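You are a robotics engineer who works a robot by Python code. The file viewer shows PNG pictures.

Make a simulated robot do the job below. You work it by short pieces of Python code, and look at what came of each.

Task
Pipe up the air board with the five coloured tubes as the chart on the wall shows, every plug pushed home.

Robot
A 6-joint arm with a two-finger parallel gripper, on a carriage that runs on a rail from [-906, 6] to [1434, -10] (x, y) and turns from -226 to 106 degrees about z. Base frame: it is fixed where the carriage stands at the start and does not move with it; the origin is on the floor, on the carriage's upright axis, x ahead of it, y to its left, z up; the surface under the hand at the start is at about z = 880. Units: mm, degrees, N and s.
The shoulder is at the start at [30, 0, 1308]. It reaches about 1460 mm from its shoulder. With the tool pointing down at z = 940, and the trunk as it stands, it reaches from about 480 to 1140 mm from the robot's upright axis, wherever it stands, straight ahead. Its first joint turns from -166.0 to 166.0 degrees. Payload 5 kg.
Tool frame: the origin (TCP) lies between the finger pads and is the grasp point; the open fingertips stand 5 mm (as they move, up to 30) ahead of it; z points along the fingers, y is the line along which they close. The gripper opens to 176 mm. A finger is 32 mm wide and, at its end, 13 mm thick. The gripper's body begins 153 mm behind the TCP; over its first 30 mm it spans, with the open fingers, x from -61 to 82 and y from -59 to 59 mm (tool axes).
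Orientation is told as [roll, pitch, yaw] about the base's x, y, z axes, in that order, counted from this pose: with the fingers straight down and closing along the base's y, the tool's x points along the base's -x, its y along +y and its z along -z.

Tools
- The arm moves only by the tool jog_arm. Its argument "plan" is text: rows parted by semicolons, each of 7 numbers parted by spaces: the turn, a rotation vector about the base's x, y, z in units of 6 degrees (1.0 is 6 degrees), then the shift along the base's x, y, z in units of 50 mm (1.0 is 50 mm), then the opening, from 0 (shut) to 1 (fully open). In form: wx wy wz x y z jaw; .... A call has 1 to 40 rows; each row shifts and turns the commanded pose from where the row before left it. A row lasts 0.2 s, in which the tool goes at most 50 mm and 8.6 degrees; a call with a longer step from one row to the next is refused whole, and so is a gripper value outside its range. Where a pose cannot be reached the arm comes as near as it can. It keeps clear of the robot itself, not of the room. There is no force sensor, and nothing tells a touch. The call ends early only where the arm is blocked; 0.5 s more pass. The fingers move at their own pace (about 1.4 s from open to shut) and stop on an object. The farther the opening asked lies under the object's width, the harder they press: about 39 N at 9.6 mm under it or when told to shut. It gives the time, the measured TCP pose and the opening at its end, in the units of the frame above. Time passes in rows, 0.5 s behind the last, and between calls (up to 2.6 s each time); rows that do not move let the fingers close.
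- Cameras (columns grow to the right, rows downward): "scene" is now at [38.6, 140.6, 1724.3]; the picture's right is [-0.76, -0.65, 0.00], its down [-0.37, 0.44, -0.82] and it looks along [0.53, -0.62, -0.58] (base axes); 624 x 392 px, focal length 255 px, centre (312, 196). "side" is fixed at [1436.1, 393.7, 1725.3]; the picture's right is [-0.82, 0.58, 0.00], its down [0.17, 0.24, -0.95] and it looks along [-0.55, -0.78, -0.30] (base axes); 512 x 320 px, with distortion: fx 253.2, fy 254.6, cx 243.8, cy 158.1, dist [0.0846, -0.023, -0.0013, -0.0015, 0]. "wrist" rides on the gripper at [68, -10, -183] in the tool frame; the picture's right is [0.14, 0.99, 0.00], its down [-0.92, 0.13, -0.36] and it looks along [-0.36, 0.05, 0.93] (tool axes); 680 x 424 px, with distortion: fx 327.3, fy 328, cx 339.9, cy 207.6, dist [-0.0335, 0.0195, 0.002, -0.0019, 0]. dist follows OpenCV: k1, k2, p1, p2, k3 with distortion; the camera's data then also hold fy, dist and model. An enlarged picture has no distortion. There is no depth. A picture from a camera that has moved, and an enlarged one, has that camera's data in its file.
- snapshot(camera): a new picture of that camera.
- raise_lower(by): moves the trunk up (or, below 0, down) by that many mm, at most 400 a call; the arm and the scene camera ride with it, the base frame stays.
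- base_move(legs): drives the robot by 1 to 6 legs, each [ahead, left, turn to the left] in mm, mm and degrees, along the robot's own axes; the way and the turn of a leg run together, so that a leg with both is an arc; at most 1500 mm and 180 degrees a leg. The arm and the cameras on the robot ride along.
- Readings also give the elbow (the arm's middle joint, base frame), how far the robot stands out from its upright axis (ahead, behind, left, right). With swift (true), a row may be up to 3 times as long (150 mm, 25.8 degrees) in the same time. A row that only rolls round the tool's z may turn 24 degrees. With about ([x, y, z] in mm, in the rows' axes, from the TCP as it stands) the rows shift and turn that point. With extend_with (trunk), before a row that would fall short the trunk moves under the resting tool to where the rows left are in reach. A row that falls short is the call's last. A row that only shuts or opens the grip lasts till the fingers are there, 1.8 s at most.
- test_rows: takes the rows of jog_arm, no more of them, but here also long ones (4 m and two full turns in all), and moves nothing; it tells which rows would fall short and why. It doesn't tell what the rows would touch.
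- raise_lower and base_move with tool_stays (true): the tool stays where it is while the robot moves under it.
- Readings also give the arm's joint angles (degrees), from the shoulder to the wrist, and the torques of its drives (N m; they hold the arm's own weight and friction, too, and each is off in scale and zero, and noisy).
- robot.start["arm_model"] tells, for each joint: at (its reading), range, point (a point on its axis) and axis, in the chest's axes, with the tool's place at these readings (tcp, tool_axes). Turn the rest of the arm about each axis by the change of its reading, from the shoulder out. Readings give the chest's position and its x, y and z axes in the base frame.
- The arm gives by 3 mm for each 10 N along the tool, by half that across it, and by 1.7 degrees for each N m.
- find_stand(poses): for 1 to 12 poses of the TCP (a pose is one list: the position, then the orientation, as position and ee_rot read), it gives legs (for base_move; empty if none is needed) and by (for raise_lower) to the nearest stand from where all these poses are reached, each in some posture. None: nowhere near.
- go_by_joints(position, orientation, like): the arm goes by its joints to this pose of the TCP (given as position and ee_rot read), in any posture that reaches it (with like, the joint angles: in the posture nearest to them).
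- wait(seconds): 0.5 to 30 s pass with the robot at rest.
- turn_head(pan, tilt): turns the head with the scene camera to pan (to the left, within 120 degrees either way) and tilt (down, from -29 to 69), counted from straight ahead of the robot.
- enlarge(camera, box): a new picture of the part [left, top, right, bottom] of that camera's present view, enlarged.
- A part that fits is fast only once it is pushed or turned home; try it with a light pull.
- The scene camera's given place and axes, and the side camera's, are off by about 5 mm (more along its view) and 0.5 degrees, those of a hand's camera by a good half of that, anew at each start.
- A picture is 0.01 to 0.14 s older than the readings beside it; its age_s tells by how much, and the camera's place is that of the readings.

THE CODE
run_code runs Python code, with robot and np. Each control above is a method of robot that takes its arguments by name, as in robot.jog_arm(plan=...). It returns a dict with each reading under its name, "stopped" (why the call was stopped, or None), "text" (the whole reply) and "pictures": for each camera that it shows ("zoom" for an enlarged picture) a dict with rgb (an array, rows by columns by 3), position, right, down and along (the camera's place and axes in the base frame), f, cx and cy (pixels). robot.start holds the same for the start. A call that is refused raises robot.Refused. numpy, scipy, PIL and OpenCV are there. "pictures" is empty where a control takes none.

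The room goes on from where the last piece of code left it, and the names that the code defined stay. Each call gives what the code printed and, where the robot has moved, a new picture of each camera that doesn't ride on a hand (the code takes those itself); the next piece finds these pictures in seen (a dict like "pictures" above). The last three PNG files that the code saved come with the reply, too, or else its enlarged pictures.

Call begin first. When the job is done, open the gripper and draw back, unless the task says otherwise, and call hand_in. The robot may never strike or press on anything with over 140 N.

Request:
begin()

```text
The code runs in /workdir/runs/start0.
clock: 0.0
position: [41.4, -522.0, 1686.0]
ee_rot: [0.1, 0.0, 0.0]
opening: 176.0
joint angles: [88.7, 0.8, 0.0, 87.1, 0.0, 92.1, -88.7]
joint torques: [1.17, -24.14, 1.26, -19.65, 0.24, 0.14, 0.18]
elbow: [32.2, -53.7, 1958.6]
trunk travel left (down, up): [-275.0, 75.0]
robot x, y, heading: [-1.6, 5.8, 0.1]
stands out: [1665.0, 1137.0, 355.0, 642.0]
chest position: [0.3, 0.8, 1308.2]
chest axes: [[1.0, 0.0, 0.0], [0.0, 1.0, 0.0], [0.0, 0.0, 1.0]]
head pan, tilt: [-49.8, 35.3]
at 0 s; pictures: scene, side
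```

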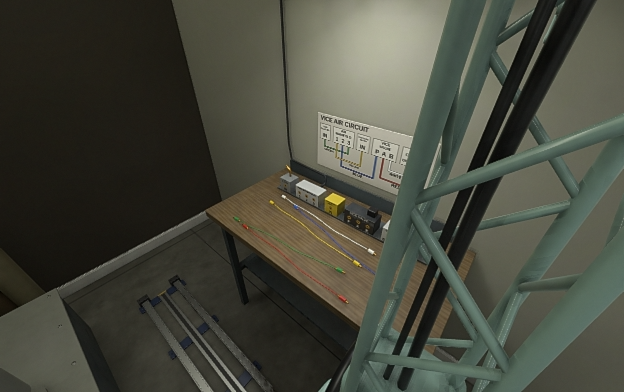

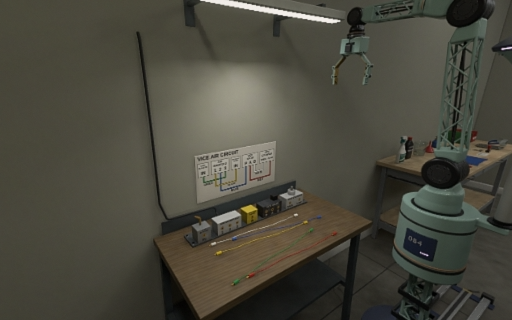

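```python
from PIL import Image
print(robot.start.keys())
print(robot.start['arm_model'])
def save(p,name):
    Image.fromarray(np.asarray(p['rgb']).astype(np.uint8)).save(name)
r=robot.enlarge(camera='side',box=[185,130,285,210]); save(r['pictures']['zoom'],'a.png')
r=robot.enlarge(camera='side',box=[170,180,350,300]); save(r['pictures']['zoom'],'b.png')
r=robot.snapshot(camera='wrist'); save(r['pictures']['wrist'],'c.png')
print(r['text'])
print({k:v for k,v in r['pictures']['wrist'].items() if k!='rgb'})
```

```text
dict_keys(['stopped', 'text', 'clock', 'position', 'ee_rot', 'opening', 'joint angles', 'joint torques', 'elbow', 'trunk travel left (down, up)', 'robot x, y, heading', 'stands out', 'chest position', 'chest axes', 'head pan, tilt', 'pictures', 'arm_model'])
{'at': [88.73, 0.76, 0.0, 87.13, 0.0, 92.12, -88.73], 'range': [[-164.0, 164.0], [-84.0, 118.0], [0.0, 0.0], [2.0, 147.0], [-164.0, 164.0], [-115.0, 115.0], [-172.0, 172.0]], 'point': [[30.0, 0.0, -178.0], [30.0, 0.0, 0.0], [30.1, -2.6, 194.9], [31.2, -53.6, 648.9], [34.5, -202.3, 699.5], [41.6, -521.9, 711.3], [41.6, -521.9, 641.3]], 'axis': [[0.0, 0.0, -1.0], [0.9998, 0.0221, 0.0], [0.0, 0.0, 0.0], [0.9998, 0.0221, 0.0], [0.0221, -0.9991, 0.037], [0.9998, 0.0221, 0.0], [0.0, 0.0, -1.0]], 'slides': [False, False, False, False, False, False, False], 'tcp': [41.5, -521.9, 378.3], 'tool_axes': [[-1.0, 0.0001, 0.0], [0.0001, 1.0, 0.0], [0.0, 0.0, -1.0]]}
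taken
{'position': array([ -27. , -531.1, 1867.6]), 'right': array([-1.382e-01,  9.904e-01, -3.000e-04]), 'down': array([0.923 , 0.129 , 0.3624]), 'along': array([ 0.359 ,  0.0498, -0.932 ]), 'f': 327.3, 'cx': 339.9, 'cy': 207.6, 'fy': 328.0, 'dist': array([-0.0335,  0.0195,  0.002 , -0.0019,  0.    ]), 'model': 'radial', 'age_s': 0.072}
at 0 s; pictures: a.png, b.png, c.png
```

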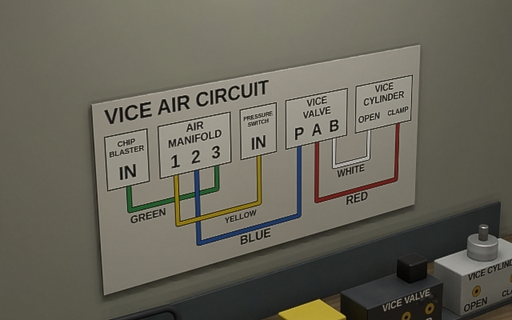

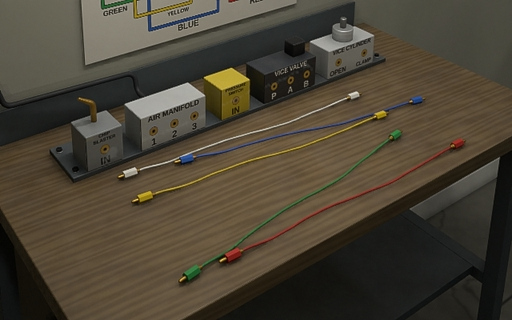

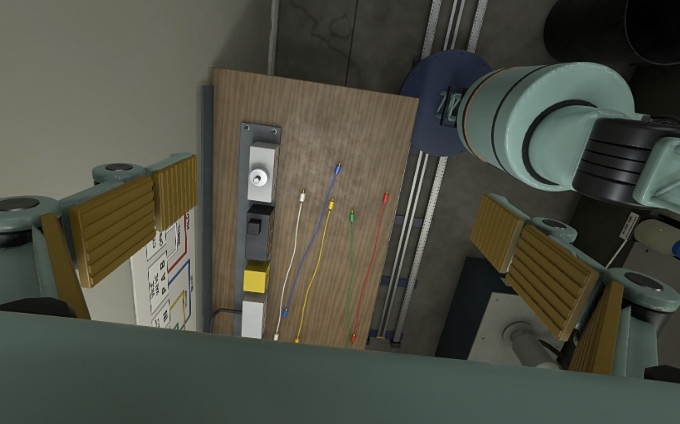

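```python
r=robot.enlarge(camera='scene',box=[310,105,420,200]); save(r['pictures']['zoom'],'a.png')
print({k:v for k,v in r['pictures']['zoom'].items() if k!='rgb'}, r['pictures']['zoom']['rgb'].shape)
r=robot.enlarge(camera='scene',box=[220,160,400,310]); save(r['pictures']['zoom'],'b.png')
r=robot.enlarge(camera='wrist',box=[200,110,420,350]); save(r['pictures']['zoom'],'c.png')
print({k:v for k,v in r['pictures']['zoom'].items() if k!='rgb'}, r['pictures']['zoom']['rgb'].shape)
print(r.keys())
for c,p in robot.start['pictures'].items(): print(c,{k:v for k,v in p.items() if k!='rgb'})
```

```text
{'position': array([  38.6,  140.6, 1724.3]), 'right': array([-0.7639, -0.6454,  0.    ]), 'down': array([-0.3732,  0.4417, -0.8159]), 'along': array([ 0.5266, -0.6232, -0.5782]), 'f': 1053.2, 'cx': 93.3, 'cy': 375.5, 'age_s': 0.076} (392, 624, 3)
{'position': array([ -27. , -531.1, 1867.6]), 'right': array([-1.382e-01,  9.904e-01, -3.000e-04]), 'down': array([0.923 , 0.129 , 0.3624]), 'along': array([ 0.359 ,  0.0498, -0.932 ]), 'f': 574.8, 'cx': 392.6, 'cy': 172.5, 'age_s': 0.072} (423, 680, 3)
dict_keys(['stopped', 'text', '1.76 times; it has an f, cx and cy of its own', 'pictures'])
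scene {'position': array([  38.6,  140.6, 1724.3]), 'right': array([-0.7639, -0.6454,  0.    ]), 'down': array([-0.3732,  0.4417, -0.8159]), 'along': array([ 0.5266, -0.6232, -0.5782]), 'f': 255.2, 'cx': 312.0, 'cy': 196.0, 'age_s': 0.076}
wrist {'position': array([ -27. , -531.1, 1867.6]), 'right': array([-1.382e-01,  9.904e-01, -3.000e-04]), 'down': array([0.923 , 0.129 , 0.3624]), 'along': array([ 0.359 ,  0.0498, -0.932 ]), 'f': 327.3, 'cx': 339.9, 'cy': 207.6, 'fy': 328.0, 'dist': array([-0.0335,  0.0195,  0.002 , -0.0019,  0.    ]), 'model': 'radial', 'age_s': 0.072}
side {'position': array([1436.1,  393.7, 1725.3]), 'right': array([-0.8157,  0.5785,  0.    ]), 'down': array([ 0.1727,  0.2435, -0.9544]), 'along': array([-0.5521, -0.7785, -0.2985]), 'f': 253.2, 'cx': 243.8, 'cy': 158.1, 'fy': 254.6, 'dist': array([ 0.0846, -0.023 , -0.0013, -0.0015,  0.    ]), 'model': 'radial', 'age_s': 0.094}
at 0 s; pictures: a.png, b.png, c.png
```

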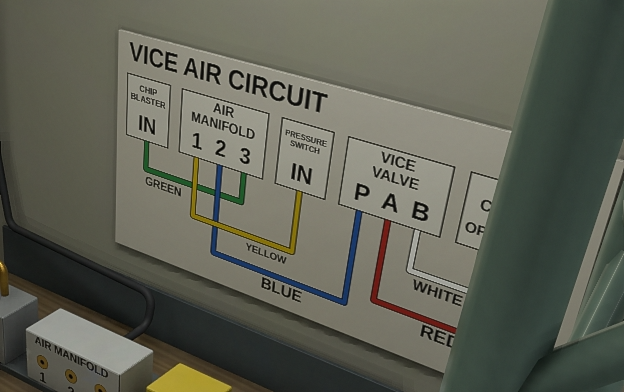

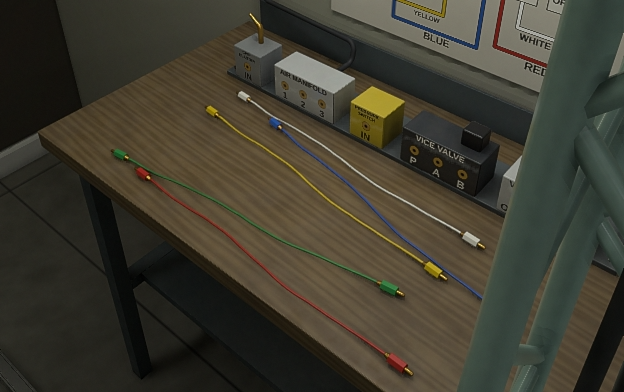

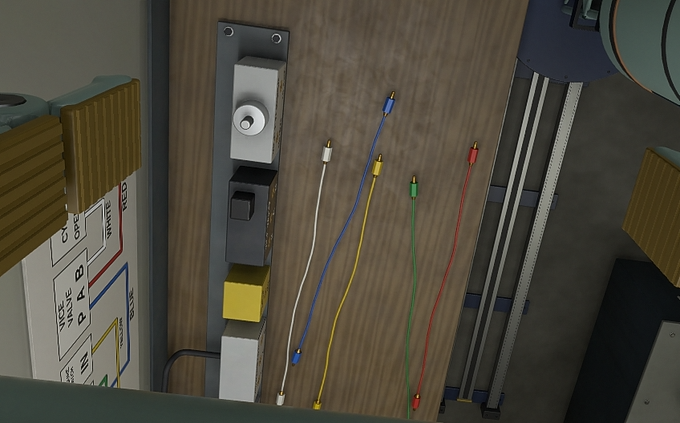

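```python
import cv2
from scipy.spatial.transform import Rotation as Rot
np.set_printoptions(precision=1,suppress=True,linewidth=150)
def ray(p,u,v):
    fy=p.get('fy',p['f'])
    if 'dist' in p and p['dist'] is not None:
        K=np.array([[p['f'],0,p['cx']],[0,fy,p['cy']],[0,0,1.]])
        x,y=cv2.undistortPoints(np.array([[[u,v]]],float),K,np.array(p['dist'],float))[0,0]
    else:
        x=(u-p['cx'])/p['f']; y=(v-p['cy'])/fy
    d=np.array(p['along'])+x*np.array(p['right'])+y*np.array(p['down'])
    return np.array(p['position'],float),d/np.linalg.norm(d)
def onz(p,u,v,z):
    o,d=ray(p,u,v); return o+d*(z-o[2])/d[2]
def tri(obs):
    A=np.zeros((3,3));b=np.zeros(3);rs=[]
    for p,u,v in obs:
        o,d=ray(p,u,v);M=np.eye(3)-np.outer(d,d);A+=M;b+=M@o;rs.append((o,M))
    X=np.linalg.solve(A,b)
    return X,np.array([np.linalg.norm(M@(X-o)) for o,M in rs])
def proj(p,X):
    X=np.atleast_2d(np.array(X,float))-np.array(p['position'])
    c=np.stack([X@np.array(p['right']),X@np.array(p['down']),X@np.array(p['along'])],1)
    fy=p.get('fy',p['f'])
    K=np.array([[p['f'],0,p['cx']],[0,fy,p['cy']],[0,0,1.]])
    D=np.array(p['dist'],float) if p.get('dist') is not None else np.zeros(5)
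    return cv2.projectPoints(c,np.zeros(3),np.zeros(3),K,D)[0][:,0,:]
ps=robot.enlarge(camera='scene',box=[220,160,400,310])['pictures']['zoom']
pd=robot.enlarge(camera='side',box=[170,180,350,300])['pictures']['zoom']
pw=robot.enlarge(camera='wrist',box=[200,110,420,350])['pictures']['zoom']
for n,o in dict(whiteR=[(ps,471,239),(pd,353,96),(pw,327,153)],yelR=[(ps,434,270),(pd,380,115),(pw,377,167)],grR=[(ps,390,287),(pd,395,135),(pw,413,189)],redR=[(ps,398,364),(pd,457,145),(pw,473,155)],
   whiteL=[(ps,244,96),(pd,129,172)],blueL=[(ps,275,123),(pd,185,159),(pw,296,356)],yelL=[(ps,212,111),(pd,144,197)],grL=[(ps,120,154),(pd,191,274)],redL=[(ps,143,173),(pd,233,256)],blueR=[(pd,416,101),(pw,389,104)],
   blast=[(ps,247,66),(pd,105,150)],m1=[(ps,285,86),(pd,153,131)],m2=[(ps,303,94),(pd,174,123)],m3=[(ps,321,103),(pd,194,116)],sw=[(ps,366,126),(pd,236,102)],P=[(ps,414,150),(pd,274,86)],A=[(ps,437,162),(pd,290,80)],B=[(ps,462,174),(pd,306,74)]).items():
    print(n,*tri(o))
print(onz(pd,338,63,915),onz(pd,363,53,915))
for uv in [(213,68),(418,97),(365,350),(203,85)]: print(onz(robot.start['pictures']['wrist'],*uv,880))
```

```text
whiteR [ 330.4 -599.5  892.6] [5. 4. 3.]
yelR [ 343.4 -506.1  892.6] [3.9 4.3 2.7]
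grR [ 377.3 -434.7  892.1] [4.1 4.7 2.8]
redR [ 296.8 -337.7  888.6] [2.8 4.  1.9]
whiteL [ 902.9 -639.6  898.5] [2.7 2.7]
blueL [ 787.7 -619.4  892.2] [6.4 2.8 5. ]
yelL [ 916.  -559.6  897.7] [3.1 3.1]
grL [ 949.1 -354.6  897. ] [3.1 3.1]
redL [ 871.5 -348.1  897.3] [4. 4.]
blueR [ 223.  -501.1  887.5] [2. 2.]
blast [ 932.5 -680.6  939.3] [5. 5.]
m1 [ 822.5 -682.4  937.5] [2.9 2.9]
m2 [ 772.9 -681.8  939.2] [3.7 3.7]
m3 [ 724.3 -680.4  939.7] [4.2 4.2]
sw [ 613.4 -681.   936.1] [5.3 5.3]
P [ 503.9 -680.6  938.5] [3.5 3.5]
A [ 455.  -680.7  937.8] [3. 3.]
B [ 404.8 -681.1  937.8] [3.4 3.4]
[ 273.5 -702.6  915. ] [ 181.2 -704.8  915. ]
[ -12.6 -887.6  880. ]
[ -15.9 -302.4  880. ]
[ 930.3 -298.1  880. ]
[  36.4 -915.7  880. ]
at 0 s; pictures: 008_zoom.png, 009_zoom.png, 010_zoom.png
```

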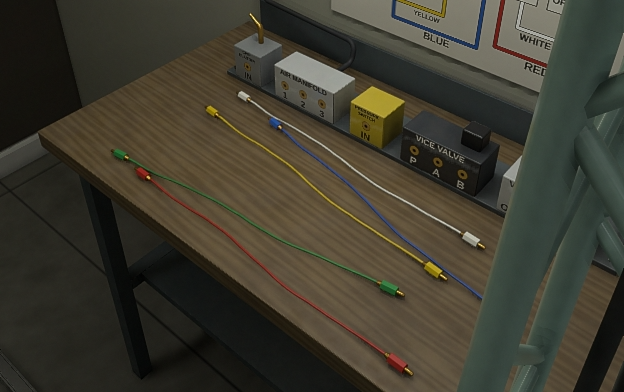

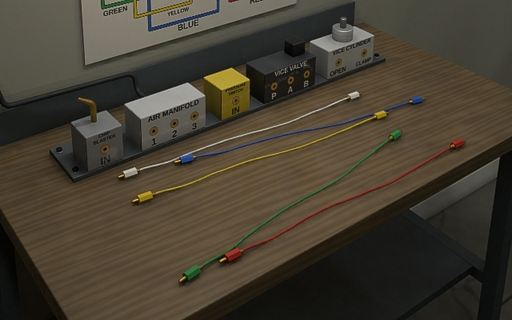

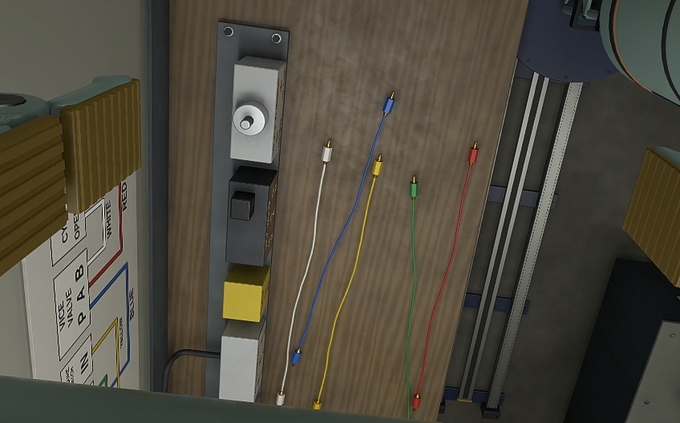

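```python
R0=np.array([[-1,0,0],[0,1,0],[0,0,-1.]]).T
def Rof(e): return Rot.from_euler('xyz',e,degrees=True).as_matrix()@R0
def eul(R): return Rot.from_matrix(R@R0.T).as_euler('xyz',degrees=True)
def Rt(yaw,tilt=0):
    # yaw: heading of plug nose (-tool x); tilt>0: fingers lean toward nose direction
    return Rot.from_euler('z',yaw,degrees=True).as_matrix()@Rot.from_euler('y',-tilt,degrees=True).as_matrix()@R0
S={'r':robot.start,'jaw':1.0}
def pose(): return np.array(S['r']['position'],float),Rof(S['r']['ee_rot'])
def rows(p0,Ra,p1,Rb,jaw,step=40,rstep=7):
    dp=np.array(p1,float)-p0; rv=np.degrees(Rot.from_matrix(Rb@Ra.T).as_rotvec())
    n=int(max(1,np.ceil(np.linalg.norm(dp)/step),np.ceil(np.linalg.norm(rv)/rstep)))
    return [list(rv/n/6)+list(dp/n/50)+[jaw]]*n
def fmt(rs): return '; '.join(' '.join('%.5f'%x for x in r) for r in rs)
def show(r): print('pos',r['position'],'rot',r['ee_rot'],'open',r['opening'],'stop',r['stopped'],'t',r['clock'])
def jog(rs,quiet=False,**k):
    for i in range(0,len(rs),40):
        r=robot.jog_arm(plan=fmt(rs[i:i+40]),**k); S['r']=r
        if r['stopped']: print('STOPPED',r['text']); break
    if not quiet: show(r)
    return r
p,R=pose()
print(Rt(-90,20))
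t=robot.test_rows(plan=fmt(rows(p,R,[450,-520,1250],Rt(-90),1.0)));print(t['text'])
```

```text
[[-0.   1.   0. ]
 [ 0.9  0.  -0.3]
 [-0.3  0.  -0.9]]
every row is in reach
at 0 s; pictures: scene, side
```

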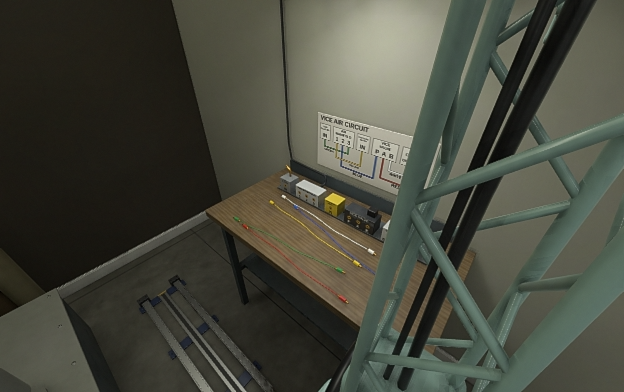

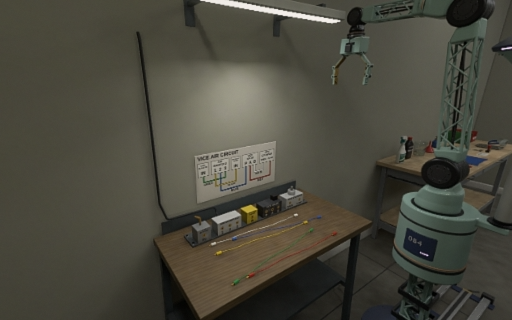

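```python
p,R=pose()
r=jog(rows(p,R,[450,-520,1250],Rt(-90),1.0)); print(r['text'])
def snap(name=None,cam='wrist'):
    q=robot.snapshot(camera=cam)['pictures'][cam]
    q['tcp']=pose()
    if name: save(q,name)
    return q
def zoom(box,name=None,cam='wrist'):
    q=robot.enlarge(camera=cam,box=[int(round(b)) for b in box])['pictures']['zoom']
    q['tcp']=pose()
    if name: save(q,name)
    return q
w1=snap('a.png')
```

```text
pos [449.7, -520.1, 1249.3] rot [-0.4, -0.1, -90.0] open 176.0 stop None t 4.1
clock: 4.1
position: [449.7, -520.1, 1249.3]
ee_rot: [-0.4, -0.1, -90.0]
opening: 176.0
joint angles: [51.0, 24.0, 0.0, 111.1, -0.4, 45.0, 39.2]
joint torques: [1.18, -44.06, 1.12, -15.57, 0.29, 0.24, 0.03]
elbow: [223.6, -236.9, 1880.6]
joints allow a turn about the tool's z of: [130.0, -210.0]
trunk travel left (down, up): [-275.0, 75.0]
robot x, y, heading: [-1.6, 5.8, 0.1]
stands out: [1665.0, 1137.0, 355.0, 592.0]
chest position: [0.3, 0.8, 1308.2]
chest axes: [[1.0, 0.0, 0.0], [0.0, 1.0, 0.0], [0.0, 0.0, 1.0]]
head pan, tilt: [-49.8, 35.3]
at 4 s; pictures: scene, side, a.png
```

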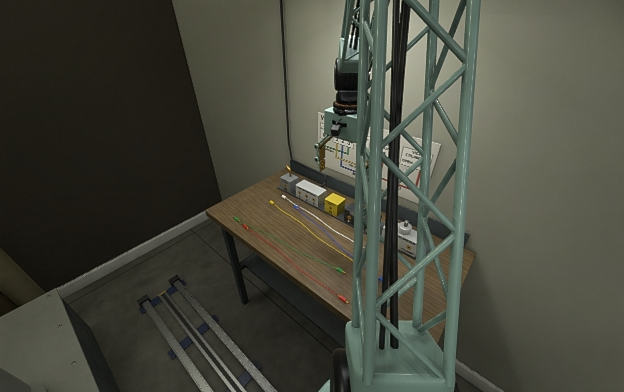

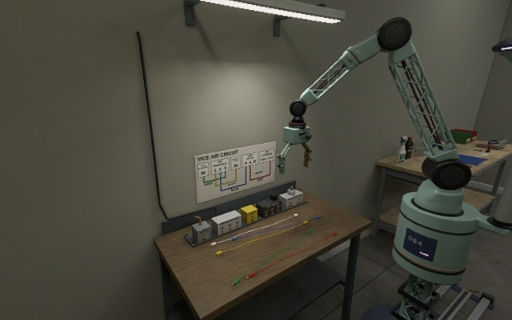

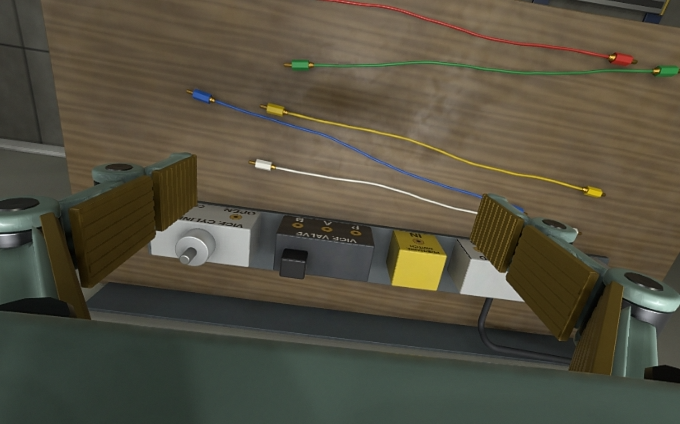

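```python
def go(p1,R1=None,jaw=None,step=40,rstep=7,quiet=False,**k):
    p,R=pose()
    if R1 is None: R1=R
    if jaw is None: jaw=S['jaw']
    S['jaw']=jaw
    rs=rows(p,R,p1,R1,jaw,step,rstep)
    if len(rs)<=40:
        t=robot.test_rows(plan=fmt(rs))
        if 'every row is in reach' not in t['text']:
            print('TEST:',t['text']); raise RuntimeError('reach')
    return jog(rs,quiet,**k)
V={}
go([300,-590,1040],Rt(-90,25),1.0); V[1]=snap('a.png')
go([480,-590,1040],Rt(-90,25),1.0); V[2]=snap('b.png')
go([700,-590,1040],Rt(-90,25),1.0); V[3]=snap('c.png')
```

```text
pos [299.4, -589.1, 1039.6] rot [0.6, -24.8, -90.1] open 176.0 stop None t 7.1
pos [478.3, -591.2, 1041.3] rot [-0.4, -24.9, -89.9] open 176.0 stop None t 8.7
pos [702.1, -588.7, 1038.6] rot [-0.6, -25.0, -90.1] open 176.0 stop None t 10.4
at 10 s; pictures: scene, side, a.png, b.png, c.png
```

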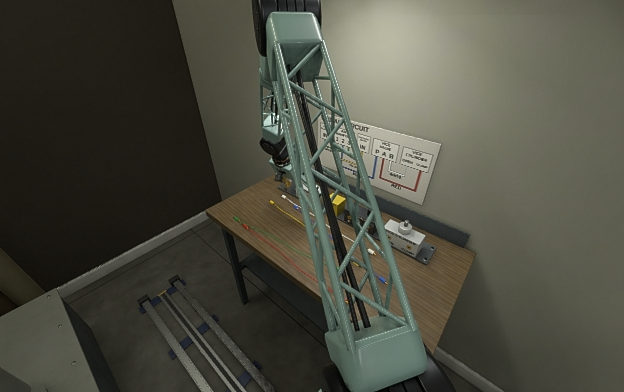

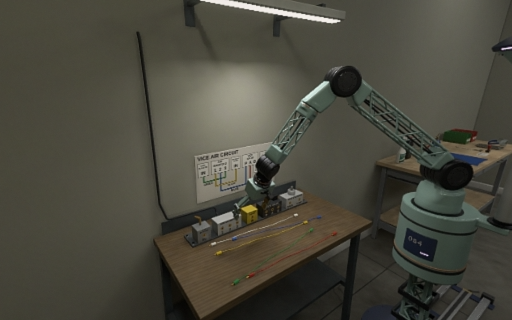

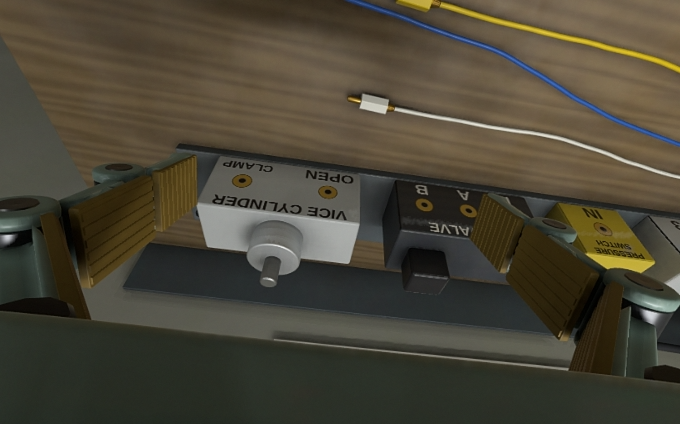

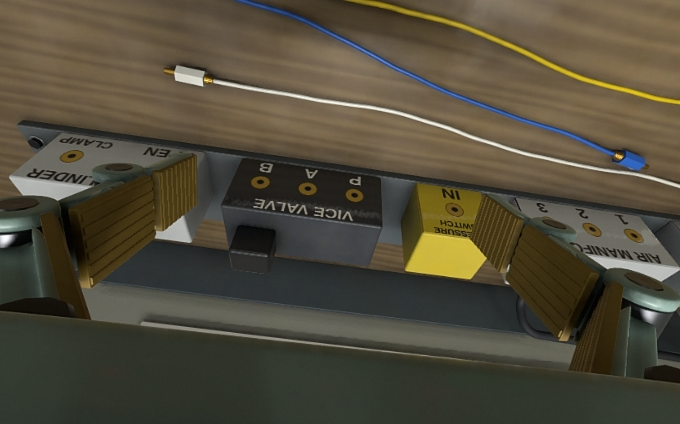

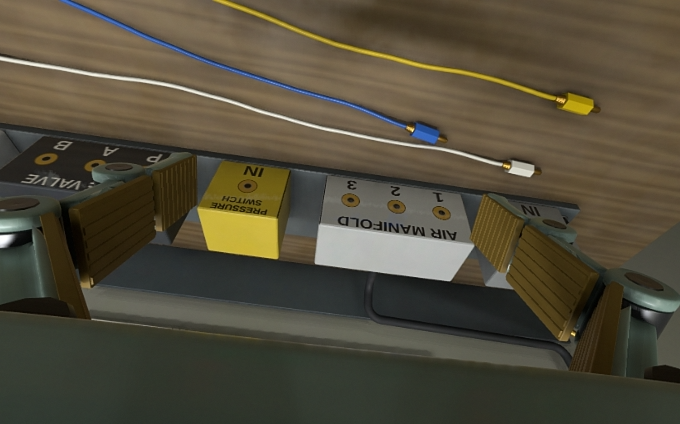

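```python
print(tri([(V[1],424,205),(V[2],260,183),(V[3],46,160)]))
print(tri([(V[1],603,229),(V[2],454,209),(V[3],247,186)]))
z=zoom([330,170,460,250],'a.png')
z=zoom([390,100,560,200],'b.png')
r=jog([[0,0,0,0,0,0,0.0]]); S['jaw']=0.0
print(r['text'])
V[4]=snap('c.png')
```

```text
(array([ 399.8, -691.6,  926.5]), array([0.4, 0.5, 0.8]))
(array([ 608.1, -690.1,  927.9]), array([0.4, 1.2, 0.8]))
pos [701.6, -589.6, 1037.3] rot [0.0, -25.1, -90.1] open 0.1 stop None t 12.2
clock: 12.2
position: [701.6, -589.6, 1037.3]
ee_rot: [0.0, -25.1, -90.1]
opening: 0.1
joint angles: [33.7, 48.0, 0.0, 98.9, -50.0, 27.7, 100.4]
joint torques: [1.16, -62.9, 1.09, -13.39, -0.3, 0.39, 0.13]
elbow: [455.6, -285.7, 1707.8]
joints allow a turn about the tool's z of: [70.0, -270.0]
trunk travel left (down, up): [-275.0, 75.0]
robot x, y, heading: [-1.6, 5.8, 0.1]
stands out: [1665.0, 1137.0, 355.0, 615.0]
chest position: [0.3, 0.8, 1308.2]
chest axes: [[1.0, 0.0, 0.0], [0.0, 1.0, 0.0], [0.0, 0.0, 1.0]]
head pan, tilt: [-49.8, 35.3]
at 12 s; pictures: scene, side, a.png, b.png, c.png
```

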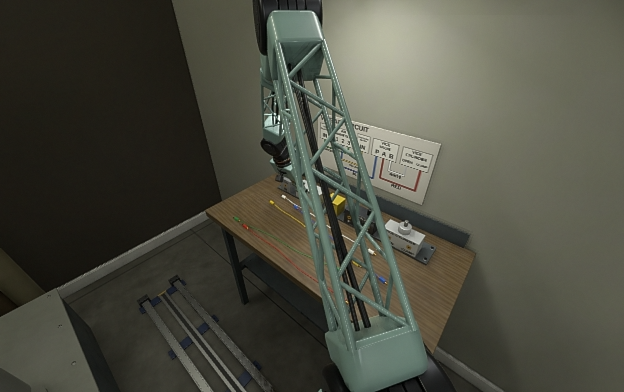

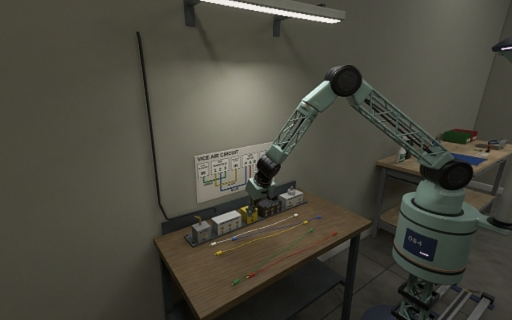

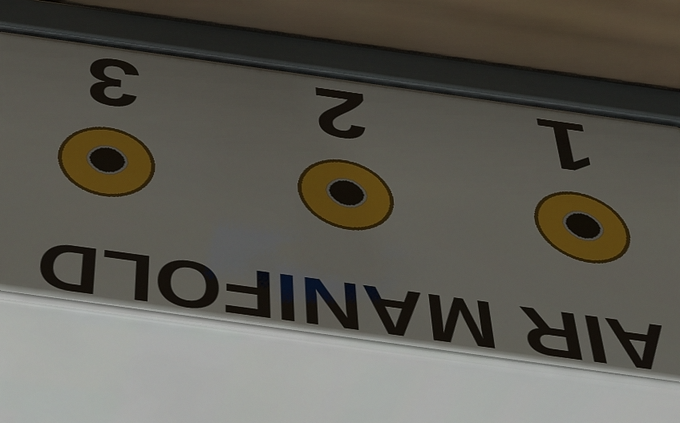

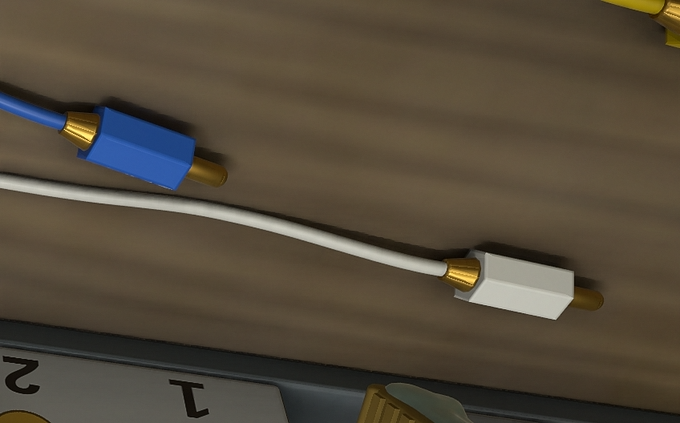

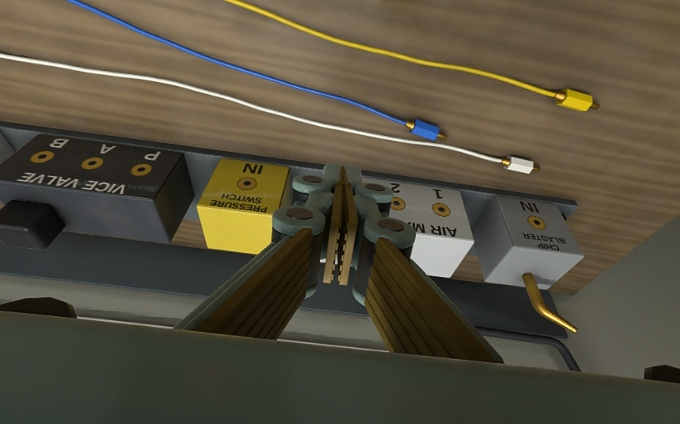

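```python
PORT={'G1':[928,-689,927],'Y1':[818,-689,927],'B1':[768,-689,927],'G2':[718,-690,927],'Y2':[608,-690,927],'B2':[500,-691,927],'R1':[450,-691,927],'W1':[400,-691,927],'W2':[300,-692,927],'R2':[210,-692,927]}
print(tri([(V[1],242,181),(V[2],72,156)]),onz(V[1],328,192,927),onz(V[4],536,223,927))
PORT['W2']=list(onz(V[1],328,192,927)); PORT['R2']=list(onz(V[1],242,181,927))
def settle(n=3): return jog([[0,0,0,0,0,0,S['jaw']]]*n,quiet=True)
def findport(z,uv,rad):
    im=np.asarray(z['rgb']).astype(np.float32); g=im.mean(2)
    R_,G_,B_=im[...,0],im[...,1],im[...,2]
    ring=((R_-B_)>0.5*R_)&(R_>50)
    dark=((R_<0.55*np.median(R_[ring]) if ring.any() else g<40)).astype(np.uint8)
    n,lab,st,cen=cv2.connectedComponentsWithStats(dark)
    best=None
    for i in range(1,n):
        a=st[i,4]
        if a<0.15*np.pi*rad**2 or a>1.6*np.pi*rad**2: continue
        m=(lab==i).astype(np.uint8)
        c=max(cv2.findContours(m,cv2.RETR_EXTERNAL,cv2.CHAIN_APPROX_NONE)[0],key=len)
        if len(c)<12: continue
        e=cv2.fitEllipse(c); ea=np.pi*(e[1][0]+1)*(e[1][1]+1)/4
        if abs(ea/a-1)>0.1: continue
        o=np.zeros_like(m); cv2.ellipse(o,(e[0],(e[1][0]*2.2,e[1][1]*2.2),e[2]),1,-1); cv2.ellipse(o,(e[0],(e[1][0]*1.5,e[1][1]*1.5),e[2]),0,-1)
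        if ring[o>0].mean()<0.9: continue
        d=np.linalg.norm(cen[i]-uv)
        if d<3.5*rad and (best is None or d<best[0]): best=(d,cen[i],e)
    return best
def seeports(names=None):
    w=snap(); out={}
    for k in (names or PORT):
        X=np.array(PORT[k],float)
        if (X-w['position'])@w['along']<50: continue
        u,v=proj(w,X)[0]
        if not(20<u<660 and 15<v<320): continue
        l=np.clip(u-56,0,680-113); t=np.clip(v-35,0,424-71)
        z=zoom([l,t,l+113,t+71])
        uv=proj(z,X)[0]; rad=3.7*z['f']/((X-z['position'])@z['along'])
        b=findport(z,uv,rad)
        if b: out[k]=({kk:vv for kk,vv in z.items() if kk!='rgb'},b[1][0],b[1][1])
    return w,out
OBS=[]
def view(p,R,jaw=1.0):
    go(p,R,jaw,quiet=True); settle(4)
    w,o=seeports(); OBS.append(o); print(pose()[0],S['r']['ee_rot'],list(o)); return w
S['jaw']=1.0; settle(1)
w=view([760,-590,1040],Rt(-90,25))
w=view([700,-590,1050],Rt(-60,20))
w=view([600,-590,1040],Rt(-90,5))
w=view([560,-590,1040],Rt(-125,15));save(w,'a.png')
w=view([450,-590,1040],Rt(-90,25))
w=view([400,-580,1050],Rt(-50,20));save(w,'b.png')
w=view([300,-590,1050],Rt(-90,10))
w=view([330,-580,1050],Rt(-130,20));save(w,'c.png')
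```

```text
(array([ 203.6, -692.8,  922.8]), array([0.5, 0.5])) [ 294.9 -689.7  927. ] [ 925.3 -693.1  927. ]
[ 759.4 -591.2 1042.3] [0.0, -24.9, -90.1] ['Y1', 'B1', 'G2', 'B2', 'R1']
[ 700.4 -589.4 1049.2] [-0.1, -20.2, -59.8] ['G1', 'Y1', 'B1', 'G2', 'Y2', 'B2']
[ 601.5 -588.7 1040.5] [0.2, -5.1, -89.8] ['B1', 'G2', 'Y2', 'B2', 'R1']
[ 560.3 -592.2 1039.1] [0.0, -14.9, -125.3] ['B1', 'G2', 'Y2', 'B2', 'R1', 'W1', 'W2', 'R2']
[ 449.5 -589.9 1041.1] [0.1, -25.2, -90.1] ['B1', 'B2', 'R1', 'W1', 'R2']
TEST: would fall short: row 5, 6 (row 5: joint 4 at its end (1 is at the shoulder); short by 3.0 mm and 2.0 degrees; another posture of the arm reaches the last pose; with extend_with the robot looks for a place from which the rows are in reach)
Traceback (most recent call last):
  File "code8", line 49, in <module>
    w=view([400,-580,1050],Rt(-50,20));save(w,'b.png')
  File "code8", line 41, in view
    go(p,R,jaw,quiet=True); settle(4)
    ~~^^^^^^^^^^^^^^^^^^^^
  File "code6", line 11, in go
    print('TEST:',t['text']); raise RuntimeError('reach')
                              ^^^^^^^^^^^^^^^^^^^^^^^^^^^
RuntimeError: reach
at 27 s; pictures: scene, side, a.png
```

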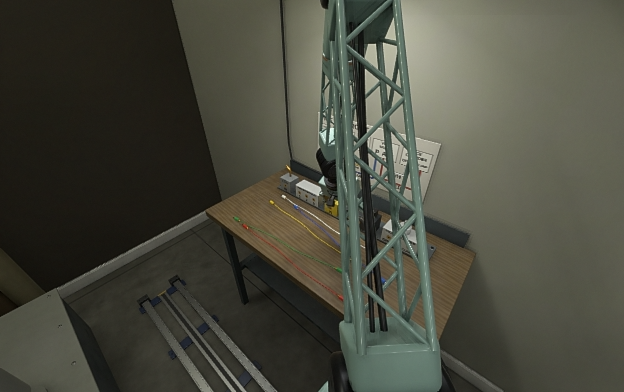

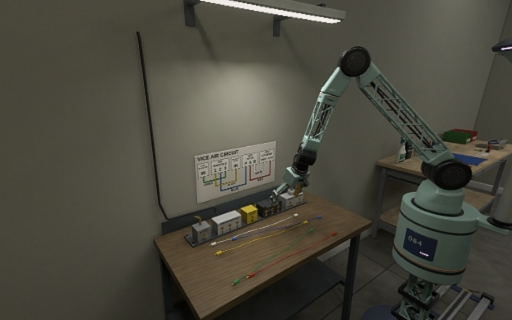

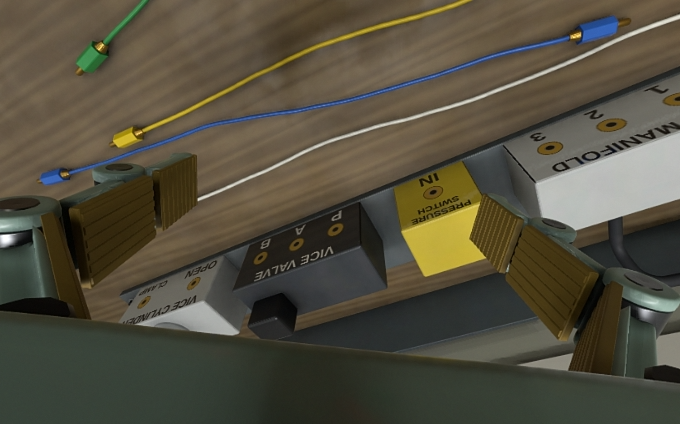

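```python
w=view([430,-610,1050],Rt(-50,5));save(w,'a.png')
w=view([280,-620,1060],Rt(-90,8));save(w,'b.png')
w=view([330,-600,1060],Rt(-130,15))
w=view([500,-560,1150],Rt(-90,10))
w=view([820,-590,1040],Rt(-90,15));save(w,'c.png')
from scipy.optimize import least_squares
# nominal camera in tool frame
def camtool(z):
    p,R=z['tcp']; return R.T@(np.array(z['position'])-p), R.T@np.array([z['right'],z['down'],z['along']]).T
cs=[camtool(list(o.values())[0][0]) for o in OBS]
for c in cs: print(c[0], np.degrees(Rot.from_matrix(c[1]@cs[0][1].T).as_rotvec()).round(2).tolist())
```

```text
[ 429.3 -609.3 1050.6] [-0.3, -4.9, -49.9] ['Y2', 'B2', 'R1', 'W1', 'W2']
[ 279.9 -620.4 1059.1] [0.1, -8.2, -89.8] ['Y2', 'W2', 'R2']
[ 329.3 -599.1 1060.8] [0.2, -14.8, -130.2] ['B2', 'R1', 'W1', 'W2', 'R2']
[ 499.  -561.2 1150.9] [0.0, -9.8, -90.0] ['G1', 'Y2', 'B2', 'R1', 'W1']
[ 820.8 -590.3 1039.5] [-0.3, -15.2, -89.9] ['G1', 'Y1', 'B1', 'G2']
[  70.    -9.5 -181. ] [-0.0, 0.0, 0.0]
[  67.5   -8.5 -181.2] [0.15, 0.18, 0.11]
[  67.9  -11.2 -182.8] [0.11, 0.22, 0.04]
[  68.7  -10.4 -182.5] [0.11, 0.18, 0.03]
[  68.3   -9.3 -181.9] [0.01, 0.21, -0.1]
[  68.4  -10.  -181.4] [0.16, 0.17, 0.03]
[  67.7  -10.  -181.7] [0.01, 0.31, 0.02]
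[  68.5   -9.5 -181.2] [0.09, 0.2, 0.1]
[  67.8   -8.4 -180.8] [-0.08, 0.18, -0.06]
[  68.8  -10.4 -182.1] [0.04, 0.27, -0.08]
at 41 s; pictures: scene, side, a.png, b.png, c.png
```

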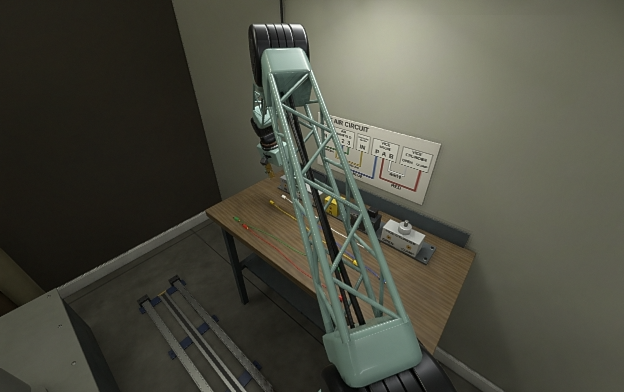

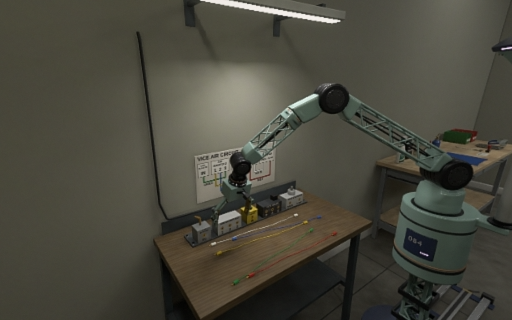

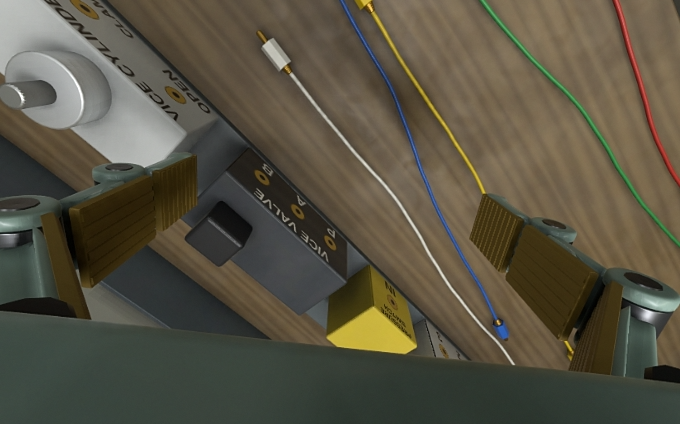

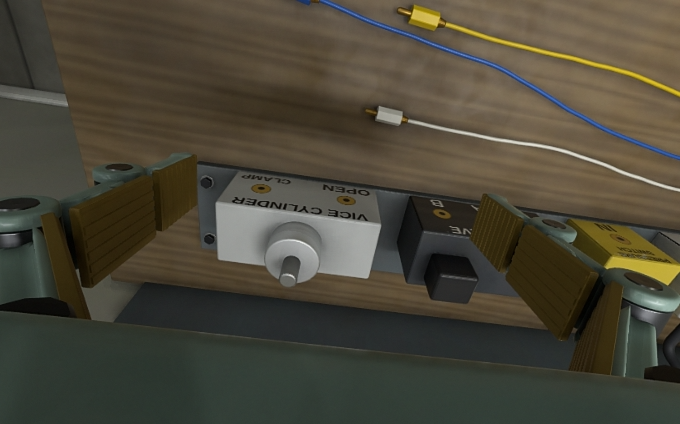

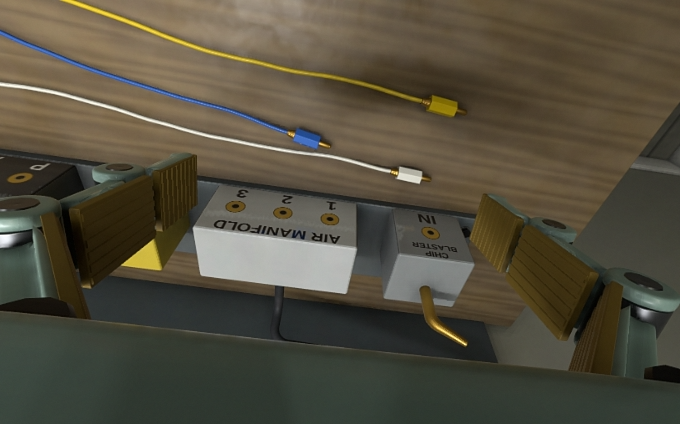

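```python
np.set_printoptions(precision=2,suppress=True,linewidth=150)
def orth(M):
    U,_,Vt=np.linalg.svd(M); return U@Vt
c0=np.mean([c[0] for c in cs],0); C0=Rot.from_matrix([orth(c[1]) for c in cs]).mean().as_matrix()
print(c0); print(C0.round(4).tolist())
def fused(z):
    # tool pose from both the TCP reading and the camera's reading
    p,R=z['tcp']; Cw=orth(np.array([z['right'],z['down'],z['along']]).T)
    Rf=Rot.from_matrix([R,Cw@C0.T]).mean().as_matrix()
    return (p+np.array(z['position'])-Rf@c0)/2,Rf
names=list(PORT)
def resid(x,full=False):
    dc=x[:3]; dr=Rot.from_rotvec(np.radians(x[3:6])).as_matrix(); P=x[6:36].reshape(10,3); res=[];px=[]
    for i,o in enumerate(OBS):
        p,R=fused(list(o.values())[0][0]); e=x[36+6*i:42+6*i]
        p=p+e[:3]; R=Rot.from_rotvec(np.radians(e[3:])).as_matrix()@R
        cp=p+R@(c0+dc); C=R@dr@C0
        for k,(z,u,v) in o.items():
            q=C.T@(P[names.index(k)]-cp)
            px+= [(q[0]/q[2]-(u-z['cx'])/z['f'])*327,(q[1]/q[2]-(v-z['cy'])/z['f'])*327]
        res+=list(e[:3]/0.4)+list(e[3:]/0.07)
    res+=list(dc/3)+list(x[3:6]/0.35)
    if full: return np.array(px)
    return np.r_[np.array(px)/0.12,res]
x0=np.r_[np.zeros(6),np.array([PORT[k] for k in names],float).ravel(),np.zeros(6*len(OBS))]
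sol=least_squares(resid,x0,loss='soft_l1')
x=sol.x; cov=np.linalg.inv(sol.jac.T@sol.jac); sd=np.sqrt(np.diag(cov))
print('cam',x[:6],sd[:6]); print('px rms',resid(x,True).std(), np.abs(resid(x,True)).max())
for i,k in enumerate(names): print(k,x[6+3*i:9+3*i],sd[6+3*i:9+3*i])
print(x[36:].reshape(-1,6))
```

```text
[  68.37   -9.71 -181.65]
[[0.1387, -0.9228, -0.3595], [0.9903, 0.1293, 0.0503], [0.0001, -0.363, 0.9318]]
cam [-1.71  0.29 -7.61 -0.06  0.38  0.06] [0.7  0.58 1.51 0.08 0.09 0.07]
px rms 0.016243568831049226 0.04057127518302167
G1 [ 929.6  -691.1   930.49] [0.82 1.02 1.91]
Y1 [ 819.49 -690.44  930.56] [0.56 0.78 1.71]
B1 [ 769.51 -690.1   930.45] [0.52 0.66 1.63]
G2 [ 719.51 -689.86  930.33] [0.5 0.6 1.6]
Y2 [ 609.47 -689.26  930.23] [0.49 0.51 1.59]
B2 [ 499.45 -688.62  930.15] [0.5  0.43 1.58]
R1 [ 449.41 -688.24  930.06] [0.5  0.44 1.59]
W1 [ 399.31 -688.1   929.88] [0.5  0.46 1.6 ]
W2 [ 294.2  -687.42  929.84] [0.52 0.55 1.66]
R2 [ 204.16 -686.75  929.81] [0.64 0.68 1.76]
[[ 0.06 -0.04 -0.06  0.   -0.03  0.01]
 [-0.17 -0.23  0.45 -0.03  0.02  0.01]
 [ 0.06 -0.54 -0.02 -0.02  0.03  0.03]
 [-0.16  0.08  0.56 -0.01  0.03 -0.01]
 [-0.64  0.14 -0.02  0.01  0.01 -0.02]
 [ 0.12  0.28 -0.01  0.02 -0.   -0.  ]
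 [-0.04 -0.15  0.28 -0.02 -0.01 -0.  ]
 [ 0.18 -0.04 -0.67  0.01 -0.02  0.01]
 [ 0.18  0.11 -0.19  0.03  0.    0.  ]
 [ 0.12  0.23 -0.28  0.03 -0.03 -0.02]]
at 41 s; pictures: none, as the robot has not moved
```

```python
for i,k in enumerate(names): PORT[k]=x[6+3*i:9+3*i].copy()
CAMp=c0+x[:3]; CAMR=Rot.from_rotvec(np.radians(x[3:6])).as_matrix()@C0
go([700,-480,1040],Rt(-90,0),1.0); settle(3)
zL=zoom([120,140,240,240],'a.png'); zR=zoom([440,180,560,280],'b.png')
S['jaw']=30/176; settle(1); settle(2); print(S['r']['opening'])
zC=zoom([260,140,430,300],'c.png')
```

```text
pos [698.4, -479.3, 1038.2] rot [0.5, -0.4, -90.2] open 175.6 stop None t 42.2
29.9
at 45 s; pictures: scene, side, a.png, b.png, c.png
```

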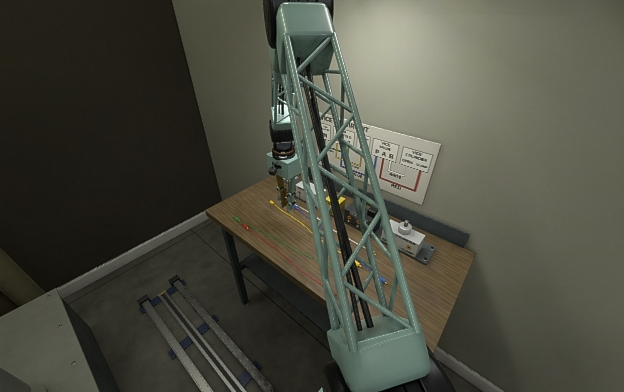

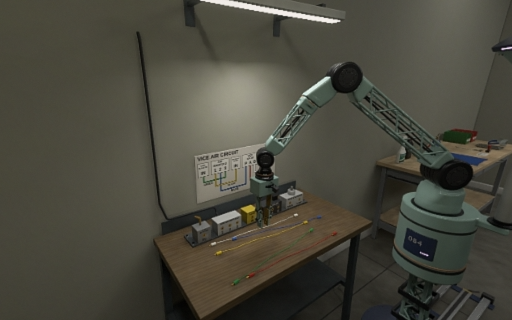

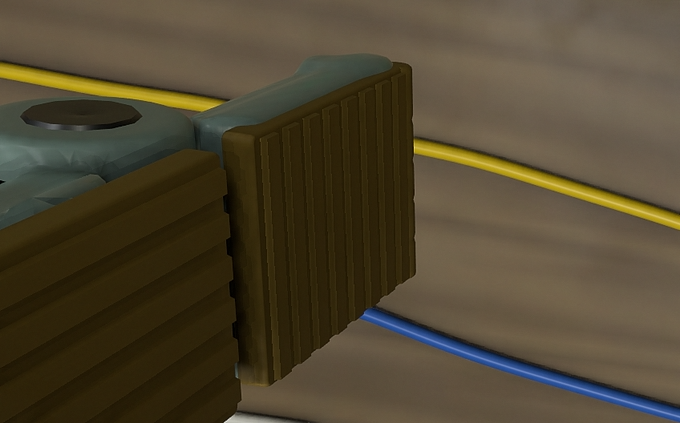

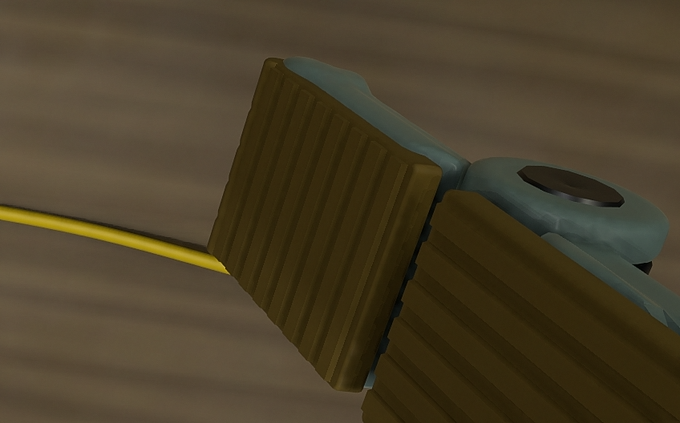

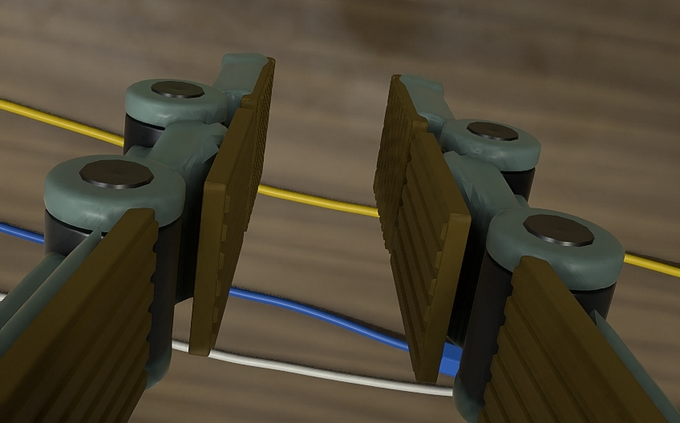

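```python
def tray(z,u,v):
    # ray in the tool frame
    if z.get('dist') is not None:
        K=np.array([[z['f'],0,z['cx']],[0,z['fy'],z['cy']],[0,0,1.]])
        a,b=cv2.undistortPoints(np.array([[[u,v]]],float),K,np.array(z['dist'],float))[0,0]
    else: a,b=(u-z['cx'])/z['f'],(v-z['cy'])/z['f']
    return CAMR@np.array([a,b,1.])
def tplane(z,u,v,ax,val):
    d=tray(z,u,v); return CAMp+d*(val-CAMp[ax])/d[ax]
print(CAMp)
for z,pts,y in [(zL,[(412,64),(415,274),(260,135),(274,383)],-88),(zR,[(265,59),(207,250),(412,166),(331,388)],88)]:
    for u,v in pts: print(tplane(z,u,v,1,y))
for u,v in [(275,58),(392,75)]: print('x=16',tplane(zC,u,v,0,16))
for u,v in [(262,172),(374,190)]: print('x=-16',tplane(zC,u,v,0,-16))
def cal(z):
    # picture with calibrated camera pose
    p,R=fused(z); C=R@CAMR; q=dict(z); q.update(position=p+R@CAMp,right=C[:,0],down=C[:,1],along=C[:,2],tool=(p,R)); return q
go([900,-520,980],Rt(-90,0),1.0); settle(3)
w=cal(snap('a.png'))
u,v=proj(w,[912,-568,888])[0]; za=cal(zoom([u-56,v-35,u+57,v+36],'b.png'))
u,v=proj(w,[900,-648,888])[0]; zb=cal(zoom([u-56,v-35,u+57,v+36],'c.png'))
```

```text
[  66.66   -9.42 -189.26]
[ 15.52 -88.     3.4 ]
[-16.29 -88.     3.13]
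[ 16.13 -88.   -38.45]
[-14.8  -88.   -38.58]
[15.53 88.    2.62]
[-15.86  88.     2.14]
[ 16.1   88.   -39.26]
[-14.8   88.   -39.18]
x=16 [ 16.   -14.99  25.92]
x=16 [16.   14.94 24.74]
x=-16 [-16.   -14.88  28.38]
x=-16 [-16.    15.47  25.74]
pos [901.1, -519.6, 981.7] rot [-0.7, 0.5, -90.2] open 176.1 stop None t 46.6
at 47 s; pictures: scene, side, a.png, b.png, c.png
```

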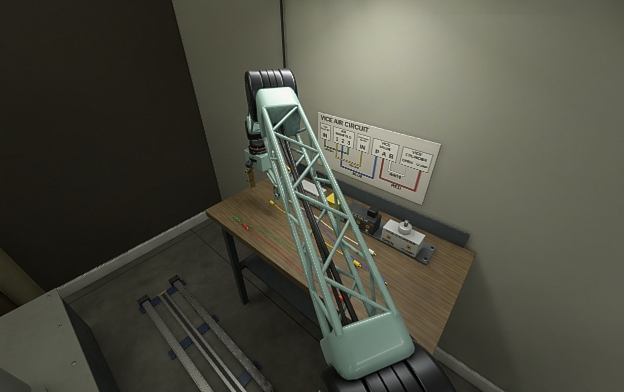

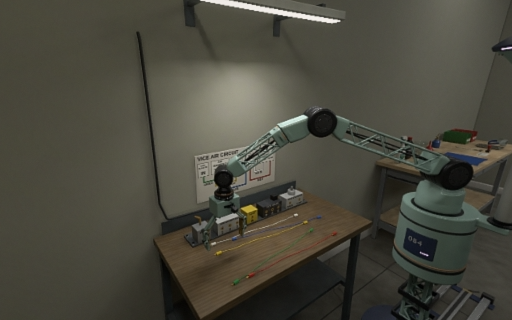

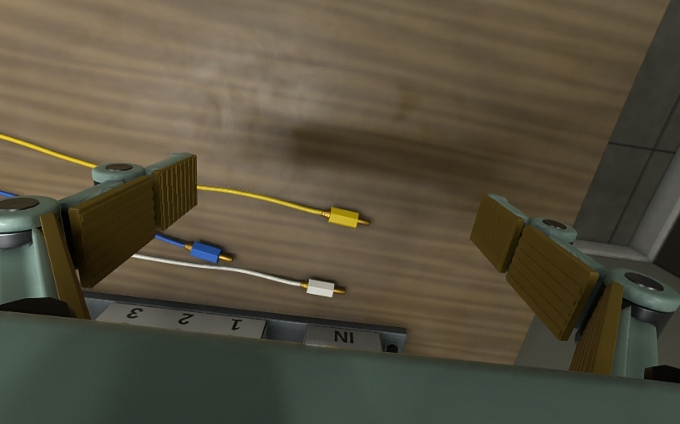

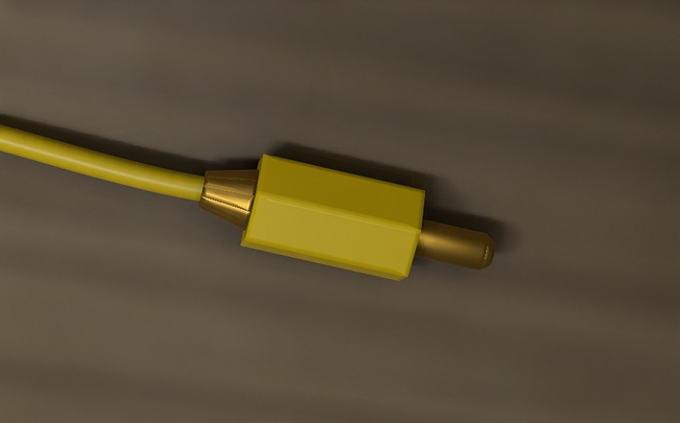

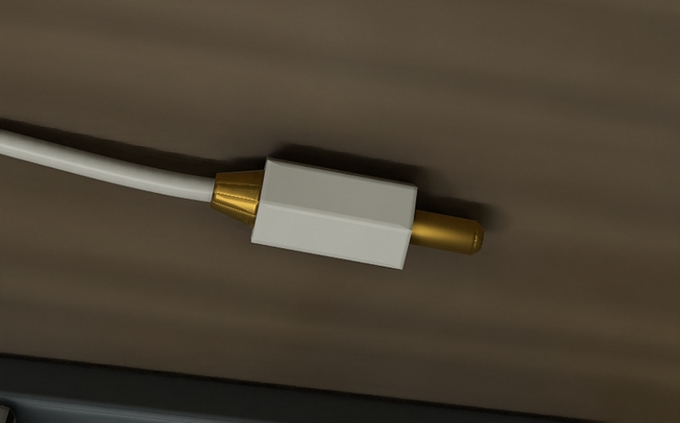

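```python
def zat(X,name=None,hw=56.5,w=None):
    if w is None: w=cal(snap())
    u,v=proj(w,X)[0]; hh=hw*424/680
    l=np.clip(u-hw,0,680-2*hw); t=np.clip(v-hh,0,424-2*hh)
    return cal(zoom([l,t,l+2*hw,t+2*hh],name))
print(onz(za,493,252,887),onz(za,202,187,887))
go([900,-640,1030],Rt(-90,0),1.0); settle(3)
zc=zat([912,-568,887],'a.png')
go([880,-470,960],Rt(-90,20),1.0); settle(3)
zd=zat([912,-568,887],'b.png')
```

```text
[ 937.66 -572.28  887.  ] [ 890.65 -567.45  887.  ]
pos [898.6, -640.1, 1028.2] rot [-0.1, 0.4, -90.0] open 176.1 stop None t 48.5
pos [881.4, -469.6, 961.7] rot [0.2, -20.3, -89.6] open 176.1 stop None t 50.6
at 51 s; pictures: scene, side, a.png, b.png
```

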